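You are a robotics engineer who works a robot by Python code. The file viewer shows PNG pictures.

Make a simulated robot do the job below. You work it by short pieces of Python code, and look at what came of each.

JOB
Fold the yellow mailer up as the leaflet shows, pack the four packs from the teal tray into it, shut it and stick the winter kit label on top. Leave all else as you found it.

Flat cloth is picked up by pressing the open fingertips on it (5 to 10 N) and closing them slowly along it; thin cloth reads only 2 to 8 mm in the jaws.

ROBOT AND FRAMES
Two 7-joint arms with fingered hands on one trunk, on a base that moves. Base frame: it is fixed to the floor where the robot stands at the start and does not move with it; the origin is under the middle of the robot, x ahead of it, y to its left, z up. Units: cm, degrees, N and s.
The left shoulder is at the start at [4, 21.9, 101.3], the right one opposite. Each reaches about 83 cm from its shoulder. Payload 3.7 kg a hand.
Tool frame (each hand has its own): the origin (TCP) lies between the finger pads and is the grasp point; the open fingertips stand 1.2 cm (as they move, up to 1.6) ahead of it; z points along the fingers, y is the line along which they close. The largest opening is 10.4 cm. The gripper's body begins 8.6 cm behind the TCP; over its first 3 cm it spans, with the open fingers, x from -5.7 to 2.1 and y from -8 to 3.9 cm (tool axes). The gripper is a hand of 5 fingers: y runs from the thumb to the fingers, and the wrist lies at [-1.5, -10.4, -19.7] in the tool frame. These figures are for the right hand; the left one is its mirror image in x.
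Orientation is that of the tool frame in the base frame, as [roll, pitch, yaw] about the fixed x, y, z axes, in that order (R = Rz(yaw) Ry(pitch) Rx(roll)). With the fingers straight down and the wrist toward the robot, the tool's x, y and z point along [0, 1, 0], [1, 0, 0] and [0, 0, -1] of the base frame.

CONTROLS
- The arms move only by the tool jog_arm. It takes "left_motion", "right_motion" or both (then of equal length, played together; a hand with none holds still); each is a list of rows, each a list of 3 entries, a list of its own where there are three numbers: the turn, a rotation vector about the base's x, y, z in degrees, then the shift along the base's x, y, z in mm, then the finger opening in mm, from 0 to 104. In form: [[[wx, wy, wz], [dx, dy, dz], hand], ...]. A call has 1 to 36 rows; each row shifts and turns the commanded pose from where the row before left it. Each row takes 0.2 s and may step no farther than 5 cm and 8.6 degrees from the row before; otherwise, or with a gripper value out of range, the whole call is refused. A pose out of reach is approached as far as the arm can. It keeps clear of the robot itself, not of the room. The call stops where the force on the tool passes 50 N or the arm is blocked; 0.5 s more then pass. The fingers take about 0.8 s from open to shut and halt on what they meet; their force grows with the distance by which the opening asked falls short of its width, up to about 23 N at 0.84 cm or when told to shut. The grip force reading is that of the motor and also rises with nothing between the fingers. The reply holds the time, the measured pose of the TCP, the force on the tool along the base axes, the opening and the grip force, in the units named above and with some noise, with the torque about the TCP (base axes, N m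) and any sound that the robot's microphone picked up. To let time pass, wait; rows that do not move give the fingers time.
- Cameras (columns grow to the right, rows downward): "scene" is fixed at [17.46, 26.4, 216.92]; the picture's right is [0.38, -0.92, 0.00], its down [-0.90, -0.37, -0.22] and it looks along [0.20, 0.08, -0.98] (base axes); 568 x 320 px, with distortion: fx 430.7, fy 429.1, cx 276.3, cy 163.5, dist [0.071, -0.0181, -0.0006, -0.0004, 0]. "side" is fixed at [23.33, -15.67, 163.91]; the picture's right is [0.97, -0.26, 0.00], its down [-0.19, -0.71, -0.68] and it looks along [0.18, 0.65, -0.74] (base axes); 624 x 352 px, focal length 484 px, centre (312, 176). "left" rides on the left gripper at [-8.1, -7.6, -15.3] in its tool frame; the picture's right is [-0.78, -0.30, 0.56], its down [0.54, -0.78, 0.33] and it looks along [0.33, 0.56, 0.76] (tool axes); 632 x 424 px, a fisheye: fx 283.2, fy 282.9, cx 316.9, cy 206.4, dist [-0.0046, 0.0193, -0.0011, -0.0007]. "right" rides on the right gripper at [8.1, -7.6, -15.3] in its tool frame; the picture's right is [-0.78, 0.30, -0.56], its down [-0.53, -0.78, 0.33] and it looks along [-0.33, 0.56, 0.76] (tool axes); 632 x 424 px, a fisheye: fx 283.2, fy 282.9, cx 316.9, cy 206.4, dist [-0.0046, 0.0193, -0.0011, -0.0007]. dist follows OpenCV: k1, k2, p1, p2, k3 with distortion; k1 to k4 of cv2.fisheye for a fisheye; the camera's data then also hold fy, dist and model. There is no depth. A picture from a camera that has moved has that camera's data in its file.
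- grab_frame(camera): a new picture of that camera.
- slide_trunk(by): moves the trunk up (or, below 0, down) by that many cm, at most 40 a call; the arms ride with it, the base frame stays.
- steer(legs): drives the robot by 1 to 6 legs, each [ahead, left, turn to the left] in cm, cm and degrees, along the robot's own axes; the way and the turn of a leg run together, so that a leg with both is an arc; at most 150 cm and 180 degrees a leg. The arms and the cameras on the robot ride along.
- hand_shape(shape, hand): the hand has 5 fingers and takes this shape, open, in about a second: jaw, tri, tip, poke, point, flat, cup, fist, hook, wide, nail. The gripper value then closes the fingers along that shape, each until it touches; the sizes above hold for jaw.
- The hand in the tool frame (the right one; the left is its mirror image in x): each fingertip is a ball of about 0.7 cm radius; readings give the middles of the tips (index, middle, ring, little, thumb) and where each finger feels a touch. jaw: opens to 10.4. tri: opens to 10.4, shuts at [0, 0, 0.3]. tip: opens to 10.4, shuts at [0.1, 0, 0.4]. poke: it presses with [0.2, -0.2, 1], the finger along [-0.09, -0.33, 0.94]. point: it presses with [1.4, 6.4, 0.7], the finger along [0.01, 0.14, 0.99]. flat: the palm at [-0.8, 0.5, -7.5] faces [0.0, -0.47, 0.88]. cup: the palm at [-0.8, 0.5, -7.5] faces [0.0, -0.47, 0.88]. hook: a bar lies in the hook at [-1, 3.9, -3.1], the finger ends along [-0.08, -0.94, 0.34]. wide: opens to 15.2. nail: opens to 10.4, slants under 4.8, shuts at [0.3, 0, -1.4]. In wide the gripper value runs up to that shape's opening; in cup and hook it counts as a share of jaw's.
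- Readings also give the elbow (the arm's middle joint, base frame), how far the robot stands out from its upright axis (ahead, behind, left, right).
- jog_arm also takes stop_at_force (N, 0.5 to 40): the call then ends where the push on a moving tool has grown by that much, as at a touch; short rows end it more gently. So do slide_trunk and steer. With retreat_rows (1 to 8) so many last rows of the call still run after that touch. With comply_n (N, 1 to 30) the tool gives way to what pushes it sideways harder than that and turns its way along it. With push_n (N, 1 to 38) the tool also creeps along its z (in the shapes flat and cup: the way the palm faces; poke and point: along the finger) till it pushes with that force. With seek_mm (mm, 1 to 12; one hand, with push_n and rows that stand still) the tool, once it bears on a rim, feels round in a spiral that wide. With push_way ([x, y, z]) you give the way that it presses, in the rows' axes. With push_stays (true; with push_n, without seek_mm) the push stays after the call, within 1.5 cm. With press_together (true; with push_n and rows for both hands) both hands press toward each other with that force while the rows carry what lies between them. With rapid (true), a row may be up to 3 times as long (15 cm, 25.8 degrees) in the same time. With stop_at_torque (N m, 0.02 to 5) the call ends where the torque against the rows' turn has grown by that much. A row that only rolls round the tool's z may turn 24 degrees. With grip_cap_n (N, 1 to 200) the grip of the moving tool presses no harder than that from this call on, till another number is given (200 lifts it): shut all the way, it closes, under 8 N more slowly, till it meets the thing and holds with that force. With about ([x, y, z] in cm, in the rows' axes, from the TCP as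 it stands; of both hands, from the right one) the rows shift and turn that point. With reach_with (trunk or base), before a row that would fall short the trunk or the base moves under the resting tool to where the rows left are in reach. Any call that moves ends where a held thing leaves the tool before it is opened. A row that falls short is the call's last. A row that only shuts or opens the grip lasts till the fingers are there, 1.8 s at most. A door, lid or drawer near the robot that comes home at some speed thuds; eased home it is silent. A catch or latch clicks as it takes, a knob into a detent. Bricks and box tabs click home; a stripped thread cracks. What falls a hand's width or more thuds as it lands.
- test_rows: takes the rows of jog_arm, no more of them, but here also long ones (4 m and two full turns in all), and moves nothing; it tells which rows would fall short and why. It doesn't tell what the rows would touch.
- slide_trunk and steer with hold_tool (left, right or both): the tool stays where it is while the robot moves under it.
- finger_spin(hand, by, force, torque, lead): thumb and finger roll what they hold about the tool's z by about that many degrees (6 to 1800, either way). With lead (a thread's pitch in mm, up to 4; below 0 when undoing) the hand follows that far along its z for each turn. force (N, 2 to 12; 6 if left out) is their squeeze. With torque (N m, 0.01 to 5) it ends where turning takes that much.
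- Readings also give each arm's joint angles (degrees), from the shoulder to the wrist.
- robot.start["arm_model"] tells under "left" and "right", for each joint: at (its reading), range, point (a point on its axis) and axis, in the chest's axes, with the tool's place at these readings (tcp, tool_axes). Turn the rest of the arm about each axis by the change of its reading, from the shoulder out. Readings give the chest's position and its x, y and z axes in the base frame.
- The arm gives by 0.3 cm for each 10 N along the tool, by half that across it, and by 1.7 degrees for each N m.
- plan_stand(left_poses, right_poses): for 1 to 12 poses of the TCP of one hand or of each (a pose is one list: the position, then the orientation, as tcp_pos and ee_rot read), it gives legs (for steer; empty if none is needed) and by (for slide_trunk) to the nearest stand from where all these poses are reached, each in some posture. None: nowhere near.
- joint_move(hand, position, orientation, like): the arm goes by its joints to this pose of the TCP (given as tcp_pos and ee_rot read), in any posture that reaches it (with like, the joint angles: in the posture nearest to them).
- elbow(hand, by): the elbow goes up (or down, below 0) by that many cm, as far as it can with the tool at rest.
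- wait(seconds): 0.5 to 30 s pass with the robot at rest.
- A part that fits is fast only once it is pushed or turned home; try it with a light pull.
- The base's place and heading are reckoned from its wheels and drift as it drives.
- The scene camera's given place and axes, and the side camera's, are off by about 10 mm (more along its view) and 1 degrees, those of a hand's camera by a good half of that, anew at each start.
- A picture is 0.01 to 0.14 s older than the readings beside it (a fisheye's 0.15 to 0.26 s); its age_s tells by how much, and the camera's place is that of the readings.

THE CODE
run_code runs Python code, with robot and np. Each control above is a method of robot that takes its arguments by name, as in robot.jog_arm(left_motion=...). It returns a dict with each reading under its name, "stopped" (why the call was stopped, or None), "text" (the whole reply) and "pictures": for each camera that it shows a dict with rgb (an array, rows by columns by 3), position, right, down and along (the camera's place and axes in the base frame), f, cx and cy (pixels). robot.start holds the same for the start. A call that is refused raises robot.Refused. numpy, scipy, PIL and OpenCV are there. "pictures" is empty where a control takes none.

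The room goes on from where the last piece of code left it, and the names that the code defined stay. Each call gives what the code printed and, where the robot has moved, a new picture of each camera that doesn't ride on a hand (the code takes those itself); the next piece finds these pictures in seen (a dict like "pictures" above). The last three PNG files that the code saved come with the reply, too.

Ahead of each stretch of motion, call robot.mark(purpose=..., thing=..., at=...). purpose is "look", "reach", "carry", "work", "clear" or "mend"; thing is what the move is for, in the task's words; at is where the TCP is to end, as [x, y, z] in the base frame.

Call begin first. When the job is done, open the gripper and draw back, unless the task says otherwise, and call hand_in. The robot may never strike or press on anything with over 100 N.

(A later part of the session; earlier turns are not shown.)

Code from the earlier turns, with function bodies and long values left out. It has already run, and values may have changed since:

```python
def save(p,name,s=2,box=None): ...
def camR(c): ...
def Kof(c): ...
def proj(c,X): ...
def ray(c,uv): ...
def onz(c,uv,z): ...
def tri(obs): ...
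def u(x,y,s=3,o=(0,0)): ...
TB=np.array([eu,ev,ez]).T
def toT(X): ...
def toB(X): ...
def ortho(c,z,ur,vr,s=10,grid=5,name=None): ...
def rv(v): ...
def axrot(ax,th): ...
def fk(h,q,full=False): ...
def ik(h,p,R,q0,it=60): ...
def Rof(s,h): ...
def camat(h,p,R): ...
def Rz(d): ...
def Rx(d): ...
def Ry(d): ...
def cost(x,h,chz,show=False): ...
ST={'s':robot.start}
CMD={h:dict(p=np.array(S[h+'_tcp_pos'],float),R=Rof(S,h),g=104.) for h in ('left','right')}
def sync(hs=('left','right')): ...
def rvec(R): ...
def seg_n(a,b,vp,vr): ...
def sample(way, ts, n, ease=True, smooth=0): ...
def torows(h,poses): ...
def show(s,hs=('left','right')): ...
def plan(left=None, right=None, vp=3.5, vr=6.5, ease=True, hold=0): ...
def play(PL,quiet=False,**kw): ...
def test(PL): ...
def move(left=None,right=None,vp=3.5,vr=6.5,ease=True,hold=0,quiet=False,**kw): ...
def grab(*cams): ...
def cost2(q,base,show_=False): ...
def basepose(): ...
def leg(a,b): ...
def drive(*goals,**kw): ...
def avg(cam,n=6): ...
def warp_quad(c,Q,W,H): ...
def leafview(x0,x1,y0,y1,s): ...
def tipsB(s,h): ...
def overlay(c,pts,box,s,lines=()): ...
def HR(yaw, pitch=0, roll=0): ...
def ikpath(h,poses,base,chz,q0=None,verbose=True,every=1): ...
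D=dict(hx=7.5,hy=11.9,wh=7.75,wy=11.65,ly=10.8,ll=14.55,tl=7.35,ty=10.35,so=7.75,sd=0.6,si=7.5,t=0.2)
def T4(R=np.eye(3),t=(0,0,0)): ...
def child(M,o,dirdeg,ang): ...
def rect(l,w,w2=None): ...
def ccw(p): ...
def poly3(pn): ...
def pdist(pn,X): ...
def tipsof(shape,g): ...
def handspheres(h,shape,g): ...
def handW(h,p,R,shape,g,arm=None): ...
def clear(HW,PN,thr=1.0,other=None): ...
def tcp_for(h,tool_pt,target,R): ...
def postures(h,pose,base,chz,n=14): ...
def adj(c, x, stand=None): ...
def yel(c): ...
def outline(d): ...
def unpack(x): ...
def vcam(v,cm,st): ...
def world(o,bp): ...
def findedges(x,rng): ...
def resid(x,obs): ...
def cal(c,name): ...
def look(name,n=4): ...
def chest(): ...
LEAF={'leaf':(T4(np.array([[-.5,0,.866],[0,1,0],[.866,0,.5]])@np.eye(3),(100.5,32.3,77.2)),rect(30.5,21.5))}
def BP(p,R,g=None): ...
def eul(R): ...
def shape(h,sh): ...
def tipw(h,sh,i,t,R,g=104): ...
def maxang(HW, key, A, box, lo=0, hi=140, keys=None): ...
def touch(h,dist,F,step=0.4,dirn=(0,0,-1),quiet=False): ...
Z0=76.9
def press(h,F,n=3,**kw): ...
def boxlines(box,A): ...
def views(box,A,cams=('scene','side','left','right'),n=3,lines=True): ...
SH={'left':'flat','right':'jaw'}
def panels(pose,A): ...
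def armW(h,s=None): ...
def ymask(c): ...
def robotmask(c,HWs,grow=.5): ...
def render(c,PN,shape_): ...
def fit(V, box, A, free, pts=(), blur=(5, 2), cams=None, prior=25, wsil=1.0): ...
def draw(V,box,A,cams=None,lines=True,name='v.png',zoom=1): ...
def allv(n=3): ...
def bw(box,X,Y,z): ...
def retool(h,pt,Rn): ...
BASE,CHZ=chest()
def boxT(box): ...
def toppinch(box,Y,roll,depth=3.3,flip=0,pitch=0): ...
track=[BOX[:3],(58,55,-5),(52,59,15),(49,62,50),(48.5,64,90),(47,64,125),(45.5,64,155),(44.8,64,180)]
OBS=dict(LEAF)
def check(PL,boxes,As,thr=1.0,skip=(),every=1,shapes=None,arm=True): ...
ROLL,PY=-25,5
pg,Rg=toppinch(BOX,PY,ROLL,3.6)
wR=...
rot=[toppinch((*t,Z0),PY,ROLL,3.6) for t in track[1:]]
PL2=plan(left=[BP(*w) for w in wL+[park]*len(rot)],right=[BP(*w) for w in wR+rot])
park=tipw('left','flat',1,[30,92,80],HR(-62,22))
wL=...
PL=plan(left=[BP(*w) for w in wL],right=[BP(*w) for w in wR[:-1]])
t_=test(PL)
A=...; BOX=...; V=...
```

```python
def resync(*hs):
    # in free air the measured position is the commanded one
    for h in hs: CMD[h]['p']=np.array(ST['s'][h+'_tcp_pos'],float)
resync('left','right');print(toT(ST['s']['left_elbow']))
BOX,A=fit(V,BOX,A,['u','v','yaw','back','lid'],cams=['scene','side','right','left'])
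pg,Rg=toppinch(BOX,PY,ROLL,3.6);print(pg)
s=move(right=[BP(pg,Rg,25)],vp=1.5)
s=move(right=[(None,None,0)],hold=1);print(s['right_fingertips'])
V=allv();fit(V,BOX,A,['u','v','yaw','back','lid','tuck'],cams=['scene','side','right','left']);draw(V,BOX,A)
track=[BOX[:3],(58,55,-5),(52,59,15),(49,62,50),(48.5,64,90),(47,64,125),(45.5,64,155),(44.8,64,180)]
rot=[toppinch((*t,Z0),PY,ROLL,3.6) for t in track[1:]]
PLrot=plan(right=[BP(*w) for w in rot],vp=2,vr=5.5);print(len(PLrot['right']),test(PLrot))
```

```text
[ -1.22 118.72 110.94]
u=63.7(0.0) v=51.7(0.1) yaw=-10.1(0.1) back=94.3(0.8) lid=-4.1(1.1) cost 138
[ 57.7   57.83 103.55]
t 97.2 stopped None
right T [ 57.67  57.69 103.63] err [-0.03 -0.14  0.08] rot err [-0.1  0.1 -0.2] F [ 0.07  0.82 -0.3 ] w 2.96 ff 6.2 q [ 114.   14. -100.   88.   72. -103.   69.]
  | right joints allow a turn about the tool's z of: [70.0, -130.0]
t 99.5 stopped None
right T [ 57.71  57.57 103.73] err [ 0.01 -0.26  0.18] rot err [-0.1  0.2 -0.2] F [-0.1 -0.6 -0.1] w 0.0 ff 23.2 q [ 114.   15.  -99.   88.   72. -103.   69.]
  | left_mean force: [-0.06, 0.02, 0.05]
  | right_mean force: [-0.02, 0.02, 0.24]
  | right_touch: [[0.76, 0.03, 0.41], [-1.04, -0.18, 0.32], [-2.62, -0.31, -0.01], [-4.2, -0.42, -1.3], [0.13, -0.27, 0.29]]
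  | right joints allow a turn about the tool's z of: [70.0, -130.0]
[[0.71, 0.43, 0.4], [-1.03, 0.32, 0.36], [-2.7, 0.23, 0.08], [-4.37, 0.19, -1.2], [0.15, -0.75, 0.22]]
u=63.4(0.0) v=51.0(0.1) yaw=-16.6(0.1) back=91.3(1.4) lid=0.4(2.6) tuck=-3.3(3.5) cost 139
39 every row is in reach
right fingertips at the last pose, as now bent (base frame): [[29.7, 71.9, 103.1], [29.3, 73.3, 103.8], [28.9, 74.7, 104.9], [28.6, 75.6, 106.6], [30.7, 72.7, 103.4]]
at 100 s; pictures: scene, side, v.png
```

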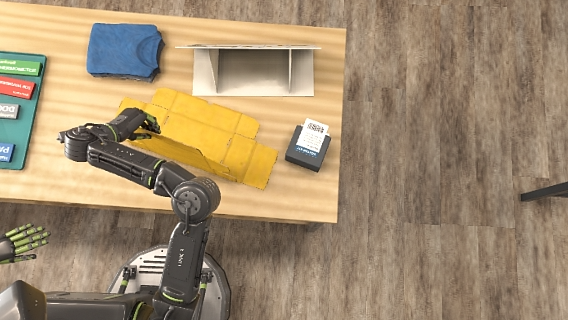

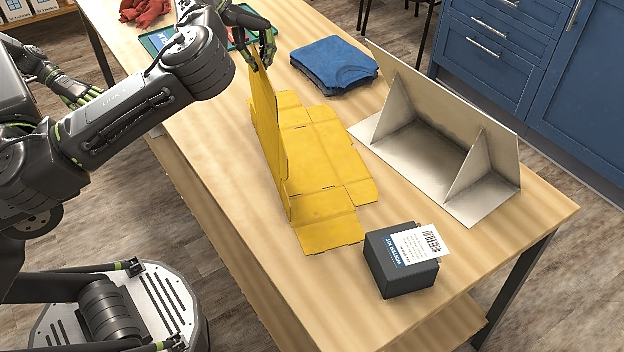

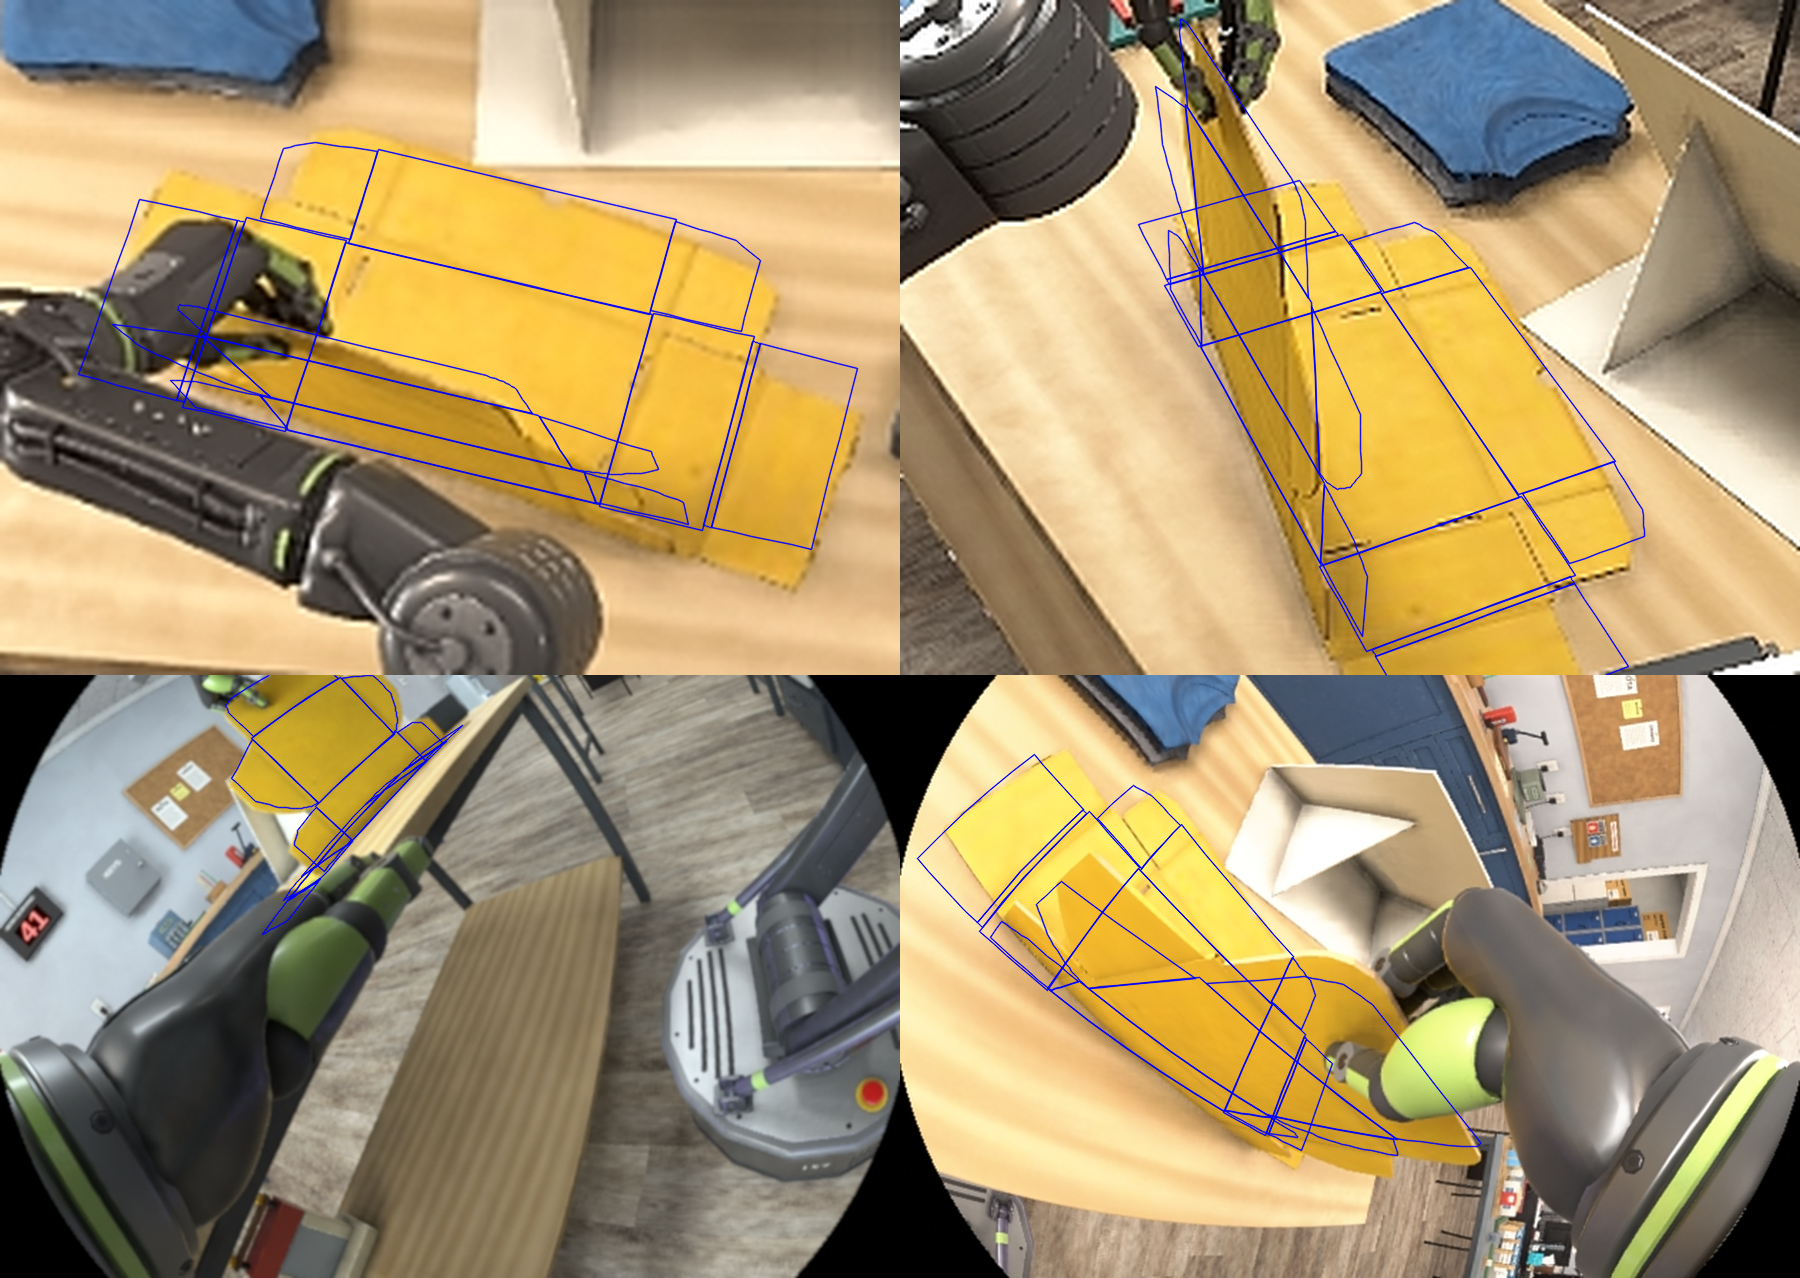

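```python
BOX=(63.4,51.0,-16.6,Z0);A.update(back=91,lid=0,tuck=0)
def relpose(h,box): return np.linalg.inv(boxT(box))@T4(TB.T@CMD[h]['R'],toT(CMD[h]['p']))
def carry(rel,t): M=boxT(t)@rel;return M[:3,3],M[:3,:3]
rel=relpose('right',BOX)
track=[(57.5,55,-10),(51.5,59,10),(49,62,48),(48.5,64,90),(47,64,125),(45.5,64,155),(44.8,64,180)]
print(test(plan(right=[BP(*carry(rel,t)) for t in track],vp=2,vr=5.5)))
robot.mark(purpose='carry',thing='yellow mailer: turn it so its front faces the robot',at=toB(carry(rel,track[-1])[0]).tolist())
s=move(right=[BP(*carry(rel,t)) for t in track[:4]],vp=2,vr=6)
V=allv();BOX,A1=fit(V,(48.5,64,88,Z0),A,['u','v','yaw','back','lid','tuck'],cams=['scene','side','right','left']);draw(V,BOX,A1)
```

```text
every row is in reach
right fingertips at the last pose, as now bent (base frame): [[30.2, 72.1, 103.1], [29.6, 73.5, 103.8], [29.1, 74.8, 104.9], [28.7, 75.6, 106.6], [31.0, 73.0, 103.4]]
t 104.3 stopped None
right T [ 43.52  56.13 103.74] err [-0.06 -0.46  0.19] rot err [ 0.  -0.1  0.3] F [-0.06  0.44 -0.9 ] w 0.0 ff 23.4 q [107.  59. -82. 126. 107. -58. -34.]
  | right_touch: [[0.59, 0.21, 0.45], [-0.96, -0.2, 0.3], [-2.55, -0.53, -0.21], -, [0.01, -0.17, 0.29]]
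  | right joints allow a turn about the tool's z of: [40.0, -180.0]
u=49.8(0.1) v=62.8(0.0) yaw=79.6(0.2) back=101.5(1.4) lid=-19.6(2.3) tuck=19.8(3.2) cost 1070
at 104 s; pictures: scene, side, v.png
```

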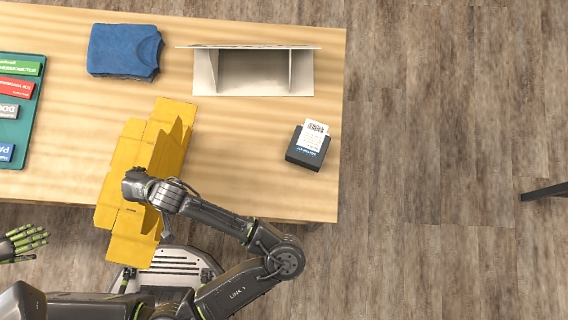

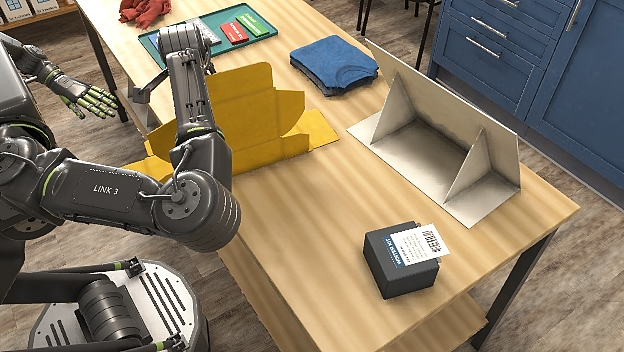

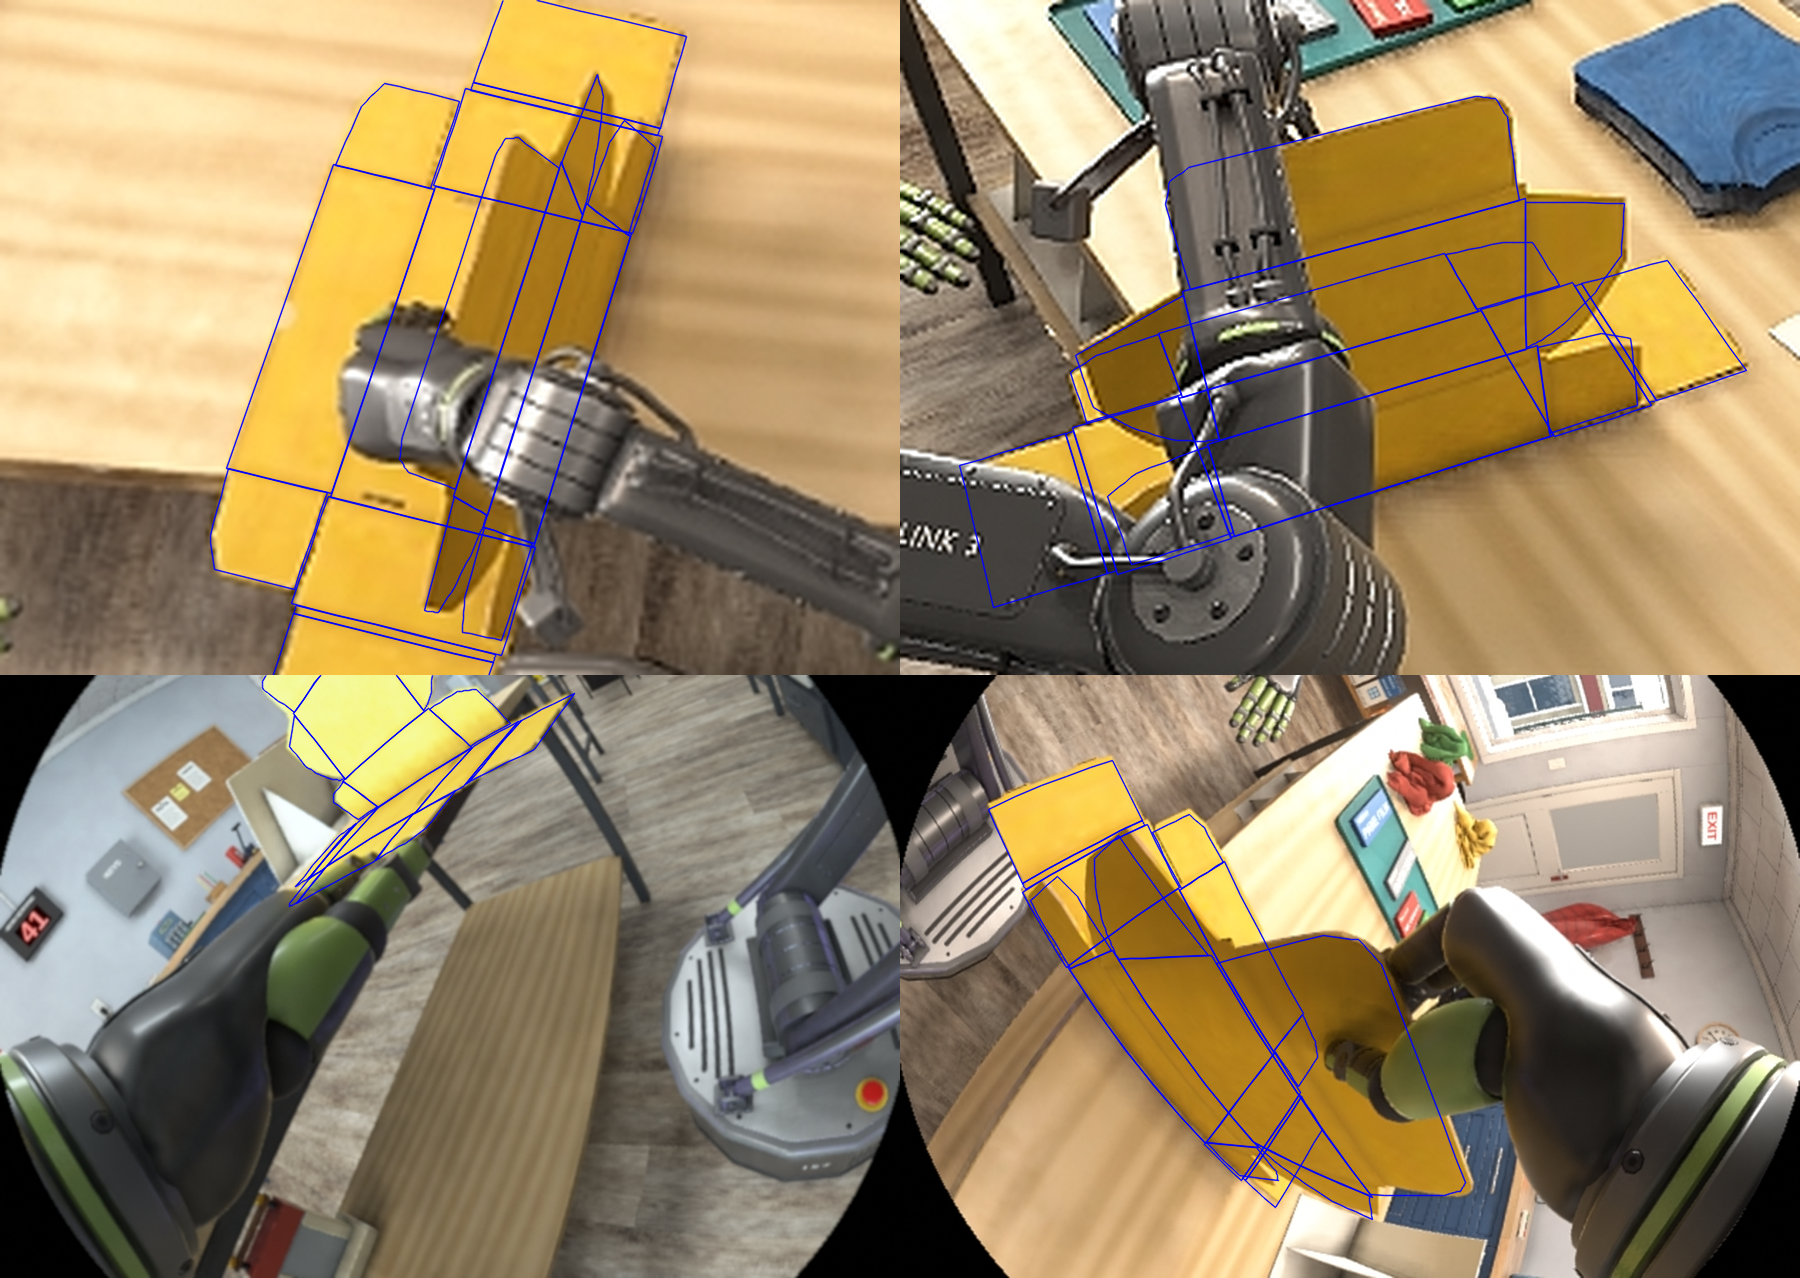

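```python
def ymask(c):
    a_=c['rgb'].astype(float)+1;y=((a_[...,0]+a_[...,1])/2-a_[...,2])/((a_[...,0]+a_[...,1])/2+6);g=a_[...,1]/a_[...,0]
    th=.44-.16*np.clip((g-.9)/.08,0,1)*(a_[...,0]>235)
    return (np.clip((y-th)/.14,0,1)*((g<1.0)|((g<1.02)&(a_[...,0]>240)))*(g>.55)*(a_[...,0]>35)).astype(np.float32)
BOX,A1=fit(V,BOX,A,['u','v','yaw','back','lid'],cams=['scene','side','right'],prior=6)
rel=relpose('right',BOX)
for end in ((44.8,64,180),(44.8,62,180),(44.8,66,180),(44.8,64,174)):
    track=[(48.5,63.5,110),(46.3,end[1],148),end]
    PL=plan(right=[BP(*carry(rel,t)) for t in track],vp=2,vr=5.5);print(end,len(PL['right']),test(PL).split('\n')[0])
```

```text
u=49.7(0.1) v=62.9(0.0) yaw=79.9(0.2) back=89.4(1.2) lid=2.1(1.7) cost 146
(44.8, 64, 180) 20 every row is in reach
(44.8, 62, 180) 20 every row is in reach
(44.8, 66, 180) 20 every row is in reach
(44.8, 64, 174) 19 every row is in reach
at 104 s; pictures: scene, side
```

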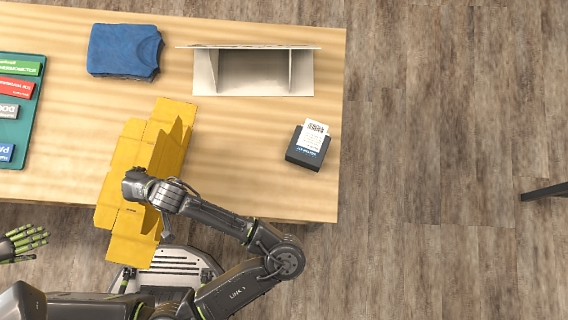

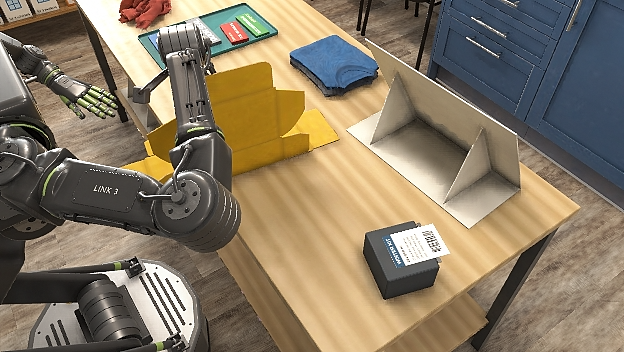

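```python
track=[(48.5,63.5,110),(46.3,64,148),(44.9,64,179.4)]
s=move(right=[BP(*carry(rel,t)) for t in track],vp=2,vr=5.5,hold=1)
V=allv();BOX,A1=fit(V,(44.9,64,179,Z0),A,['u','v','yaw','back','lid'],cams=['scene','side','right'],prior=6);draw(V,BOX,A1)
ortho(V['scene'],Z0,(21,60),(28,100),16,grid=2,name='o3.png')
```

```text
t 108.9 stopped None
right T [ 52.14  58.69 103.61] err [ 0.05 -0.27  0.06] rot err [ 0.2 -0.3 -1.4] F [-0.64 -0.31  0.2 ] w 0.0 ff 23.2 q [ 117.   10. -128.   50.  164. -115. -167.]
  | right_touch: [[0.64, 0.23, 0.43], [-1.06, -0.16, 0.34], [-2.62, -0.54, -0.2], -, [-0.15, -0.29, 0.26]]
  | right joints allow a turn about the tool's z of: [170.0, 0.0]
u=45.1(0.0) v=63.5(0.1) yaw=179.2(0.1) back=89.2(0.7) lid=1.7(1.0) cost 73
at 109 s; pictures: scene, side, v.png, o3.png
```

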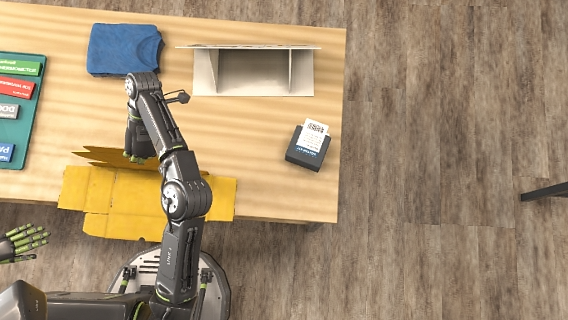

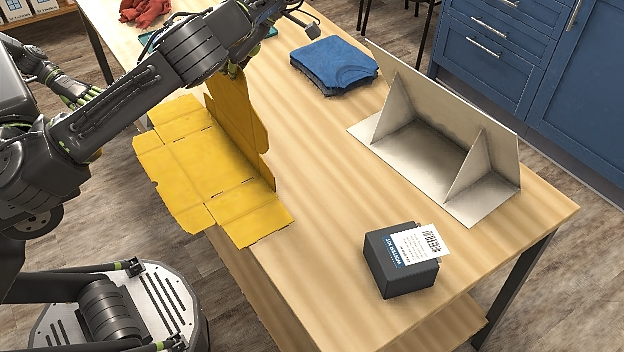

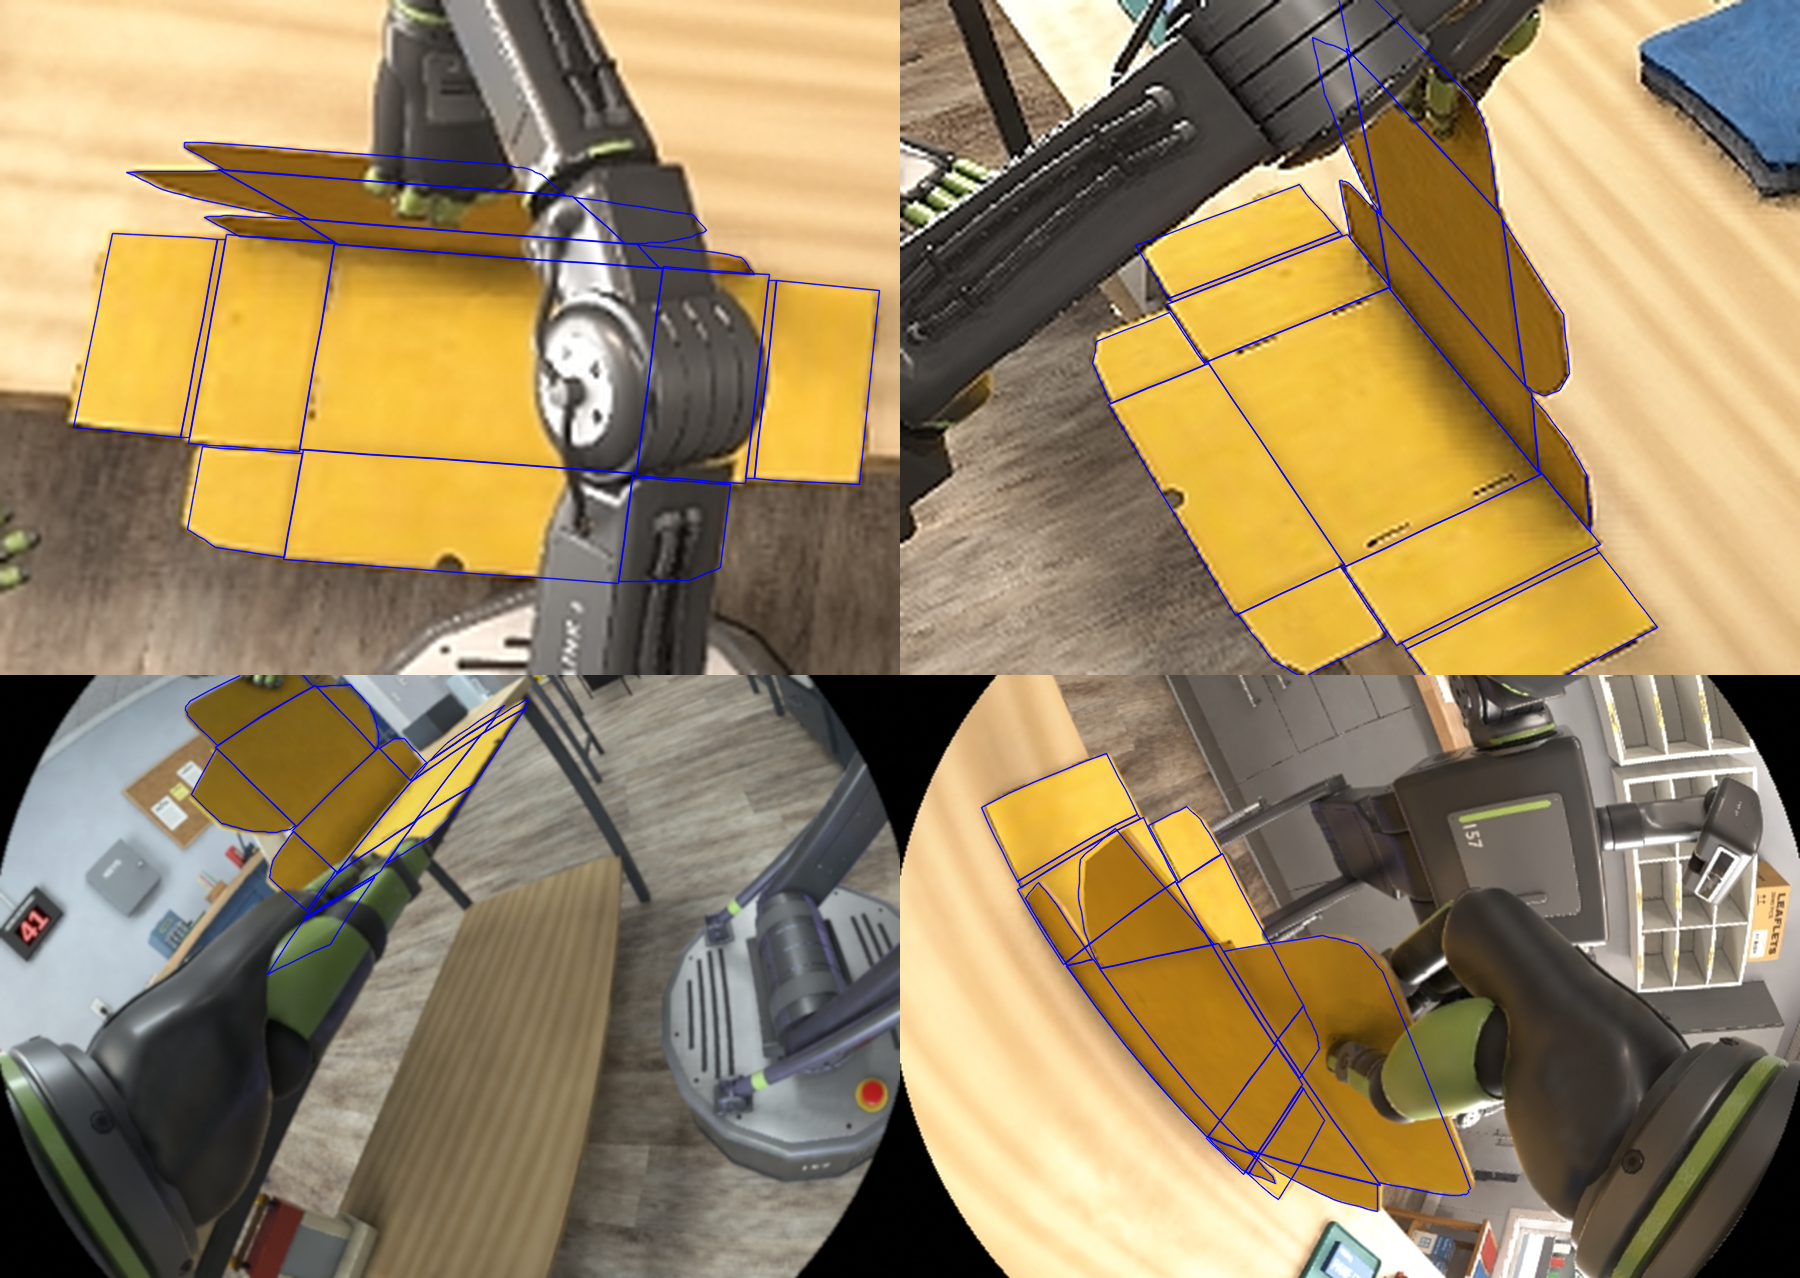

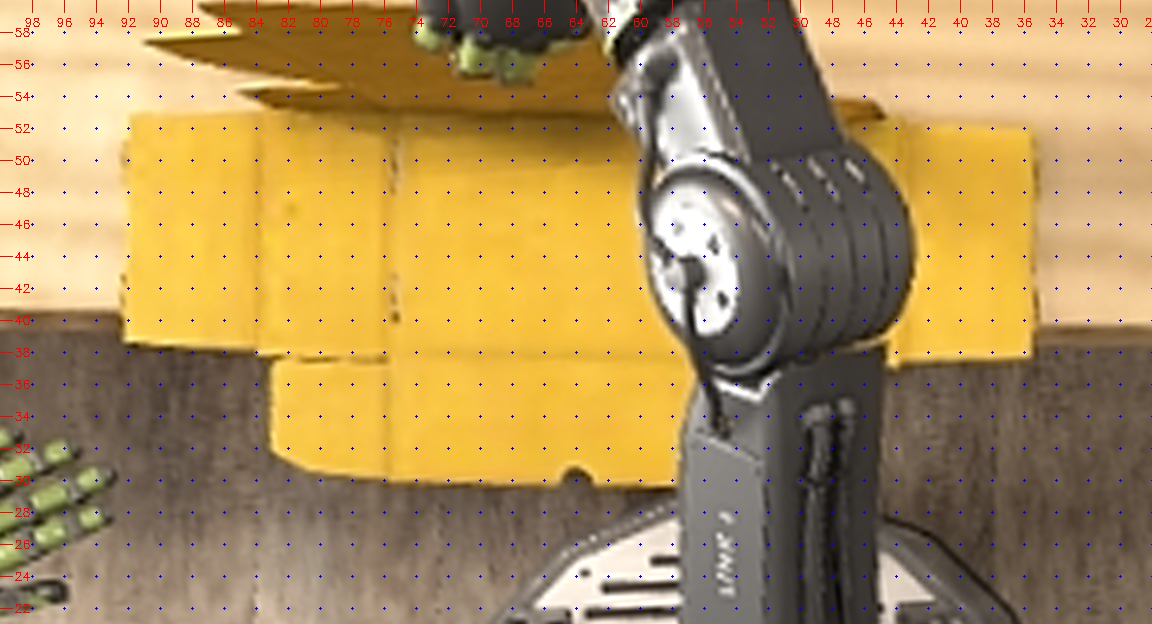

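```python
A=dict(back=90,lid=1.5,tuck=0);EDGE=40.0;uc,vc=BOX[:2]
def ab(a_,b_,z): return bw(BOX,-a_,-b_,z)     # a toward the lid, b to the robot's left
def hy(y): return y+BOX[2]-180
pR=toT(CMD['right']['p']);RR=TB.T@CMD['right']['R']
holdR=(ab(-0.4,-4.5,1.35),HR(hy(81),1.5))
wR=[(pR,RR,50),(pR-RR[:,2]*6.5,RR,70),(np.array([46,52,111.]),HR(160,0,-18),90),(np.array([39,52,105.]),HR(115,0,-6),104),(np.array([40,56,92.]),HR(84,1),104),(holdR[0]+[-1,0,5],holdR[1],104),(holdR[0]+[0,0,.6],holdR[1],104)]
PLr=plan(right=[BP(*w) for w in wR]);check(PLr,BOX,A,1.5);print(len(PLr['right']),test(PLr))
wayF=[((-17.5,14,-2.2),-68,27),((-17.3,3,-2.6),-68,27),((-13.8,-2,-2.6),-66,27),((-13.2,-2,2),-62,22),((-11.3,-2,5),-55,15),((-8.4,-2,6.3),-46,7),((-5.5,-2,6.2),-40,0)]
PF=[tipw('left','flat',1,ab(*t),HR(hy(y),b)) for t,y,b in wayF];HWR=handW('right',*holdR,'jaw',104)
for w in PF:
    HW=handW('left',*w,'flat',104);ang,who=maxang(HW,'front',A,BOX,keys=['front','feM','feP']);print(ang,who,clear(HW,{k:v for k,v in panels(BOX,A).items() if k[0]!='f'},1.5,HWR),clear(HWR,{k:v for k,v in panels(BOX,{**A,'front':ang}).items() if k!='base'},1.2))
PL=plan(left=[BP(*w) for w in PF],vp=2.5);print(len(PL['left']),test(PL))
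```

```text
0 right ['index3~tuck 0.4']
1 right ['index1~tuck 1.0']
2 right ['IK [ 120.   11. -128.   52.  163. -114. -167.]']
3 right ['IK [ 123.   14. -127.   54.  163. -114. -167.]']
4 right ['IK [ 124.   17. -125.   56.  163. -114. -160.]']
5 right ['IK [ 124.   20. -122.   58.  163. -114. -152.]']
26 right ['thumb3~base 0.7', 'thumb3~TABLE 0.9']
27 right hand would fall short: row 3, 4 (row 3: joint 5, 6 at its end (1 is at the shoulder); short by 1.8 cm and 0.0 degrees; another posture of the arm reaches the last pose; with reach_with the robot looks for a place from which the rows are in reach)
right fingertips at the last pose, as now bent (base frame): [[22.4, 70.5, 78.5], [24.1, 70.4, 78.5], [25.7, 70.3, 79.1], [27.2, 70.6, 80.2], [23.1, 69.3, 78.7]]
0 - [] ['thumb3~sideP 1.2', 'thumb3~TABLE 0.3']
0 - [] ['thumb3~sideP 1.2', 'thumb3~TABLE 0.3']
1.0 palm~front [] ['thumb3~sideP 1.2', 'thumb3~TABLE 0.3']
44.0 little2~front [] ['thumb3~sideP 1.2', 'thumb3~TABLE 0.3']
76.0 little3~front [] ['thumb3~sideP 1.2', 'thumb3~TABLE 0.3']
100.0 ring3~front [] ['thumb3~sideP 1.2', 'thumb3~TABLE 0.3']
121.0 ring3~front ['ring3~OTHER.index1 2.5'] ['thumb1~front 0.9', 'thumb3~sideP 1.2', 'thumb3~TABLE 0.3']
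22 left hand would fall short: row 4, 5, 6, 7, 8, 9, 10, 11, 12, 13, 14, 18, 19, 20, 21, 22 (row 4: joint 3, 5 at its end (1 is at the shoulder); short by 2.6 cm and 1.0 degrees; the last pose is in reach with the trunk moved by 5.0 cm; with reach_with the robot looks for a place from which the rows are in reach)
left fingertips at the last pose, as now bent (base frame): [[15.8, 69.3, 83.5], [17.2, 71.0, 82.6], [17.5, 73.4, 83.5], [16.4, 76.2, 84.8], [11.1, 68.1, 85.8]]
at 109 s; pictures: scene, side
```

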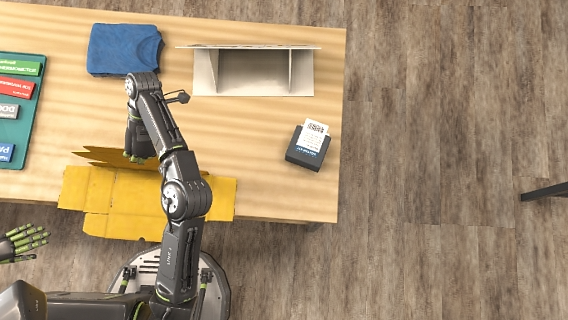

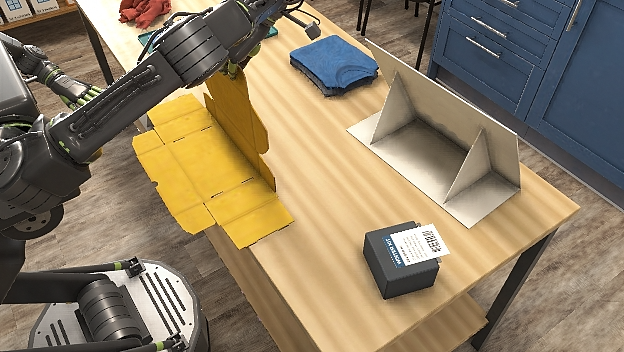

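```python
wR=[(pR,RR,55),(pR+[0,-8,2.5],HR(188,0,-32),85),(np.array([46,46,108.]),HR(155,0,-22),100),(np.array([39,50,103.]),HR(112,0,-6),104),(np.array([40,56,92.]),HR(84,1),104),(holdR[0]+[-1,0,5],holdR[1],104),(holdR[0]+[0,0,.6],holdR[1],104)]
PLr=plan(right=[BP(*w) for w in wR]);check(PLr,BOX,A,1.5);print(len(PLr['right']),test(PLr).split('\n')[0])
def jpath(h,qn,sh,g=104,n=11):
    q0=np.array(ST['s'][h+'_joint angles']);PN={**panels(BOX,A),**OBS};p0=None
    for f in np.linspace(0,1,n):
        p,R,pts,_=fk(h,q0+(qn-q0)*f,True);Rb=Rz(BASE[2]);o=np.array([BASE[0],BASE[1],CHZ]);HW=handW(h,Rb@p+o,Rb@R,sh,g,pts@Rb.T+o)
        print((Rb@p+o).round(),'elbow',(Rb@pts[3]+o).round(),clear(HW,PN,6))
for w in (park,PF[0]):
    qn=ikpath('left',[w]*5,BASE,CHZ,[-44,14,12,124,83,-64,-86],False)[-1][0];print(qn.round());jpath('left',qn,'flat')
ikpath('left',PF,BASE,CHZ,qn);
```

```text
0 right ['index3~tuck 0.4']
1 right ['index1~tuck 1.0']
4 right ['IK [ 120.   25. -126.   57.  163. -114. -167.]']
26 right ['thumb3~base 0.7', 'thumb3~TABLE 0.9']
27 right hand would fall short: row 5 (row 5: joint 5, 6 at its end (1 is at the shoulder); short by 1.2 cm and 1.0 degrees; another posture of the arm reaches the last pose; with reach_with the robot looks for a place from which the rows are in reach)
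[-48.  35.  38. 115. 109. -75. -86.]
[25. 99. 75.] elbow [ -1. 119. 111.] []
[26. 98. 76.] elbow [  3. 120. 112.] []
[28. 94. 77.] elbow [  7. 120. 110.] ['middle3~feM 5.5']
[29. 90. 77.] elbow [ 10. 120. 108.] ['ring3~feM 5.7']
[30. 86. 78.] elbow [ 12. 119. 104.] []
[30. 83. 79.] elbow [ 12. 118. 100.] []
[31. 82. 79.] elbow [ 10. 117.  96.] []
[32. 83. 79.] elbow [  7. 115.  93.] []
[32. 86. 78.] elbow [  2. 112.  91.] []
[30. 92. 76.] elbow [ -4. 110.  90.] ['index3~feM 5.4', 'little3~innerM 5.8']
[ 25. 100.  74.] elbow [-10. 107.  92.] []
[ -44.   64.  -12.  119.  133.  -28. -113.]
[25. 99. 75.] elbow [ -1. 119. 111.] []
[25. 99. 74.] elbow [  2. 119. 112.] []
[25. 98. 73.] elbow [  5. 120. 112.] []
[25. 96. 72.] elbow [  7. 120. 111.] ['middle3~feM 4.4', 'little3~innerM 5.8']
[25. 93. 72.] elbow [  9. 120. 109.] ['ring3~feM 2.1']
[25. 90. 71.] elbow [  9. 120. 107.] ['middle3~front 5.2', 'ring3~feM 1.2']
[25. 87. 70.] elbow [  9. 119. 104.] ['ring3~front 3.2', 'little3~feM 0.3']
[25. 85. 70.] elbow [  8. 119. 102.] ['ring3~front 1.6', 'little3~feM -0.1']
[24. 84. 69.] elbow [  6. 118. 100.] ['ring3~front 1.0', 'little2~feM -0.1']
[24. 84. 69.] elbow [  3. 117.  99.] ['ring3~front 1.6', 'little2~feM 0.5']
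[24. 85. 68.] elbow [ -1. 116.  99.] ['middle3~front 2.9', 'ring3~feM 1.7']
0 [ -43.   65.  -14.  119.  137.  -27. -116.] err 0.0 0.0 elbow [ -0. 117.  99.]
1 [-28.  51. -32. 125.  82. -21. -69.] err 0.0 0.0 elbow [ -0. 112.  91.]
2 [-18.  41. -39. 124.  57. -25. -45.] err 0.0 0.0 elbow [  2. 108.  86.]
3 [-17.  42. -39. 137.  31. -38. -15.] err 0.0 0.0 elbow [  2. 108.  86.]
4 [  0.  43. -51. 143.  19. -53.  12.] err 1.6 2.5 elbow [  9. 109.  86.]
5 [ 37.  36. -77. 143.  21. -78.  44.] err 2.6 4.1 elbow [ 25. 106.  89.]
6 [ 61.  30. -91. 143.  30. -86.  67.] err 0.8 1.6 elbow [ 33. 103.  96.]
at 109 s; pictures: scene, side
```

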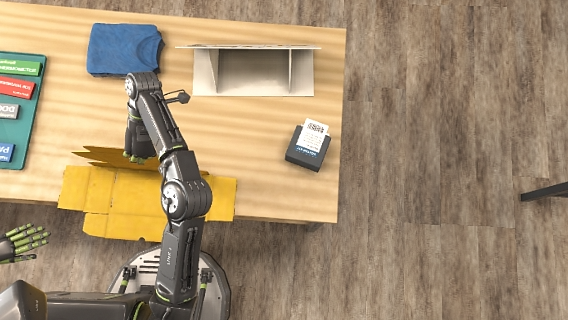

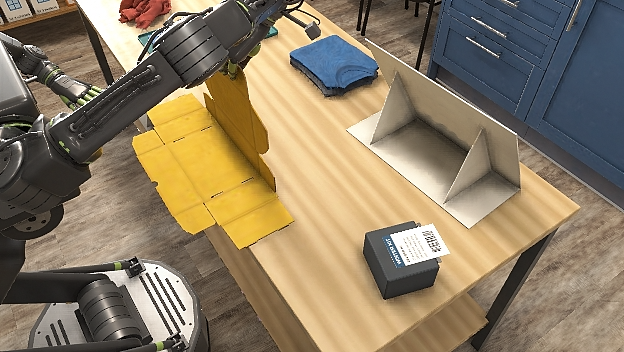

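```python
robot.mark(purpose='clear',thing='yellow mailer (top flap)',at=(CMD['right']['p']+[0,0,9]).tolist())
s=move(right=[(None,None,60)],hold=1)
s=robot.slide_trunk(by=9);ST['s']=s;resync('left','right');show(s);BASE,CHZ=chest();print(BASE,CHZ)
V=allv();BOX,A1=fit(V,BOX,A,['u','v','yaw','back','lid'],cams=['scene','side','right'],prior=6);draw(V,BOX,A1)
holdR=(ab(-0.4,-4.5,1.35),HR(hy(81),1.5))
wR=[(np.array([46,53,111.]),HR(160,0,-20),90),(np.array([39,52,105.]),HR(115,0,-6),104),(np.array([40,56,92.]),HR(84,1),104),(holdR[0]+[-1,0,5],holdR[1],104),(holdR[0]+[0,0,.6],holdR[1],104)]
PLr=plan(right=[BP(*w) for w in wR]);check(PLr,BOX,A,1.5);print(len(PLr['right']),test(PLr).split('\n')[0])
pre=tipw('left','flat',1,ab(-21,14,-2),HR(-68,27));PF=[tipw('left','flat',1,ab(*t),HR(hy(y),b)) for t,y,b in wayF]
PL=plan(left=[BP(*w) for w in [pre]+PF[1:]],vp=2.5);print(len(PL['left']),test(PL).split('\n')[0])
qn=ikpath('left',[pre]*5,BASE,CHZ,[-44,14,12,124,83,-64,-86],False)[-1][0];print(qn.round());jpath('left',qn,'flat')
ikpath('left',PF,BASE,CHZ,qn);
```

```text
t 111.1 stopped None
right T [ 52.1   58.7  103.65] err [ 0.01 -0.27  0.1 ] rot err [ 0.1 -0.1 -1.3] F [-0.25  0.19 -0.3 ] w 5.81 ff 0.2 q [ 117.   10. -128.   50.  163. -115. -167.]
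  | left_mean force: [-0.04, -0.03, -0.22]
  | right_mean force: [0.2, -0.14, -0.16]
  | right joints allow a turn about the tool's z of: [170.0, 0.0]
t 112.8 stopped None
left T [24.8  99.57 83.18] err [0. 0. 0.] rot err [-0.1  0.4  0.2] F [-0.32  0.   -0.6 ] w 9.59 ff 0.0 q [  77.  109. -130.  117.  163.  -38. -128.]
right T [ 52.16  58.77 112.59] err [0. 0. 0.] rot err [ 0.1 -0.1 -1.3] F [-0.   -0.32  0.  ] w 5.81 ff 0.1 q [ 117.   10. -128.   51.  163. -115. -167.]
(np.float64(4.800531526997099), np.float64(66.62720613276763), np.float64(0.9103052775395881)) 119.07
u=45.0(0.0) v=63.4(0.1) yaw=179.7(0.1) back=88.8(0.7) lid=2.5(0.9) cost 70
22 right ['thumb3~base 0.7', 'thumb3~TABLE 0.9']
23 every row is in reach
24 left hand would fall short: row 3, 4, 5, 6, 7, 8, 9, 10, 11, 12, 13, 14, 15, 16, 20, 21, 22, 23, 24 (row 3: joint 3, 5 at its end (1 is at the shoulder); short by 1.7 cm and 1.0 degrees; another posture of the arm reaches the last pose; with reach_with the robot looks for a place from which the rows are in reach)
[ -37.   54.  -25.  103.  140.  -32. -132.]
[ 25. 100.  84.] elbow [ -1. 119. 120.] []
[ 25. 100.  82.] elbow [  2. 120. 121.] []
[25. 99. 81.] elbow [  5. 120. 120.] []
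[26. 97. 79.] elbow [  8. 120. 119.] []
[26. 94. 78.] elbow [ 10. 120. 116.] []
[25. 91. 76.] elbow [ 11. 120. 113.] ['ring3~feM 4.3']
[25. 88. 74.] elbow [ 10. 119. 110.] ['ring3~front 5.4', 'little3~feM 2.9']
[24. 86. 73.] elbow [  8. 118. 107.] ['ring3~front 3.4', 'little3~feM 1.7']
[23. 84. 72.] elbow [  6. 116. 105.] ['ring3~front 2.3', 'little3~feM 0.8']
[22. 84. 70.] elbow [  2. 115. 103.] ['ring3~front 2.6', 'little3~feM 1.2']
[20. 85. 68.] elbow [ -2. 113. 103.] ['ring3~front 5.0', 'ring3~feM 3.9']
0 [ -27.   56.  -33.  101.  144.  -30. -131.] err 0.0 0.0 elbow [  1. 114. 102.]
1 [ -10.   50.  -58.  106.  141.  -10. -128.] err 0.0 0.0 elbow [  5. 112.  98.]
2 [   3.   44.  -70.  104.  143.   -0. -125.] err 0.0 0.0 elbow [ 10. 109.  95.]
3 [  24.   50.  -95.  120.  145.   23. -113.] err 0.0 0.0 elbow [ 17. 112.  99.]
4 [  58.   40. -128.  132.  152.   52.  -95.] err 0.0 0.1 elbow [ 29. 108. 105.]
5 [  80.   19. -146.  136.  163.   70.  -68.] err 0.5 3.8 elbow [ 38.  98. 112.]
6 [  83.   21. -146.  135.  163.   67.  -63.] err 1.6 12.2 elbow [ 38.  99. 114.]
at 113 s; pictures: scene, side, v.png
```

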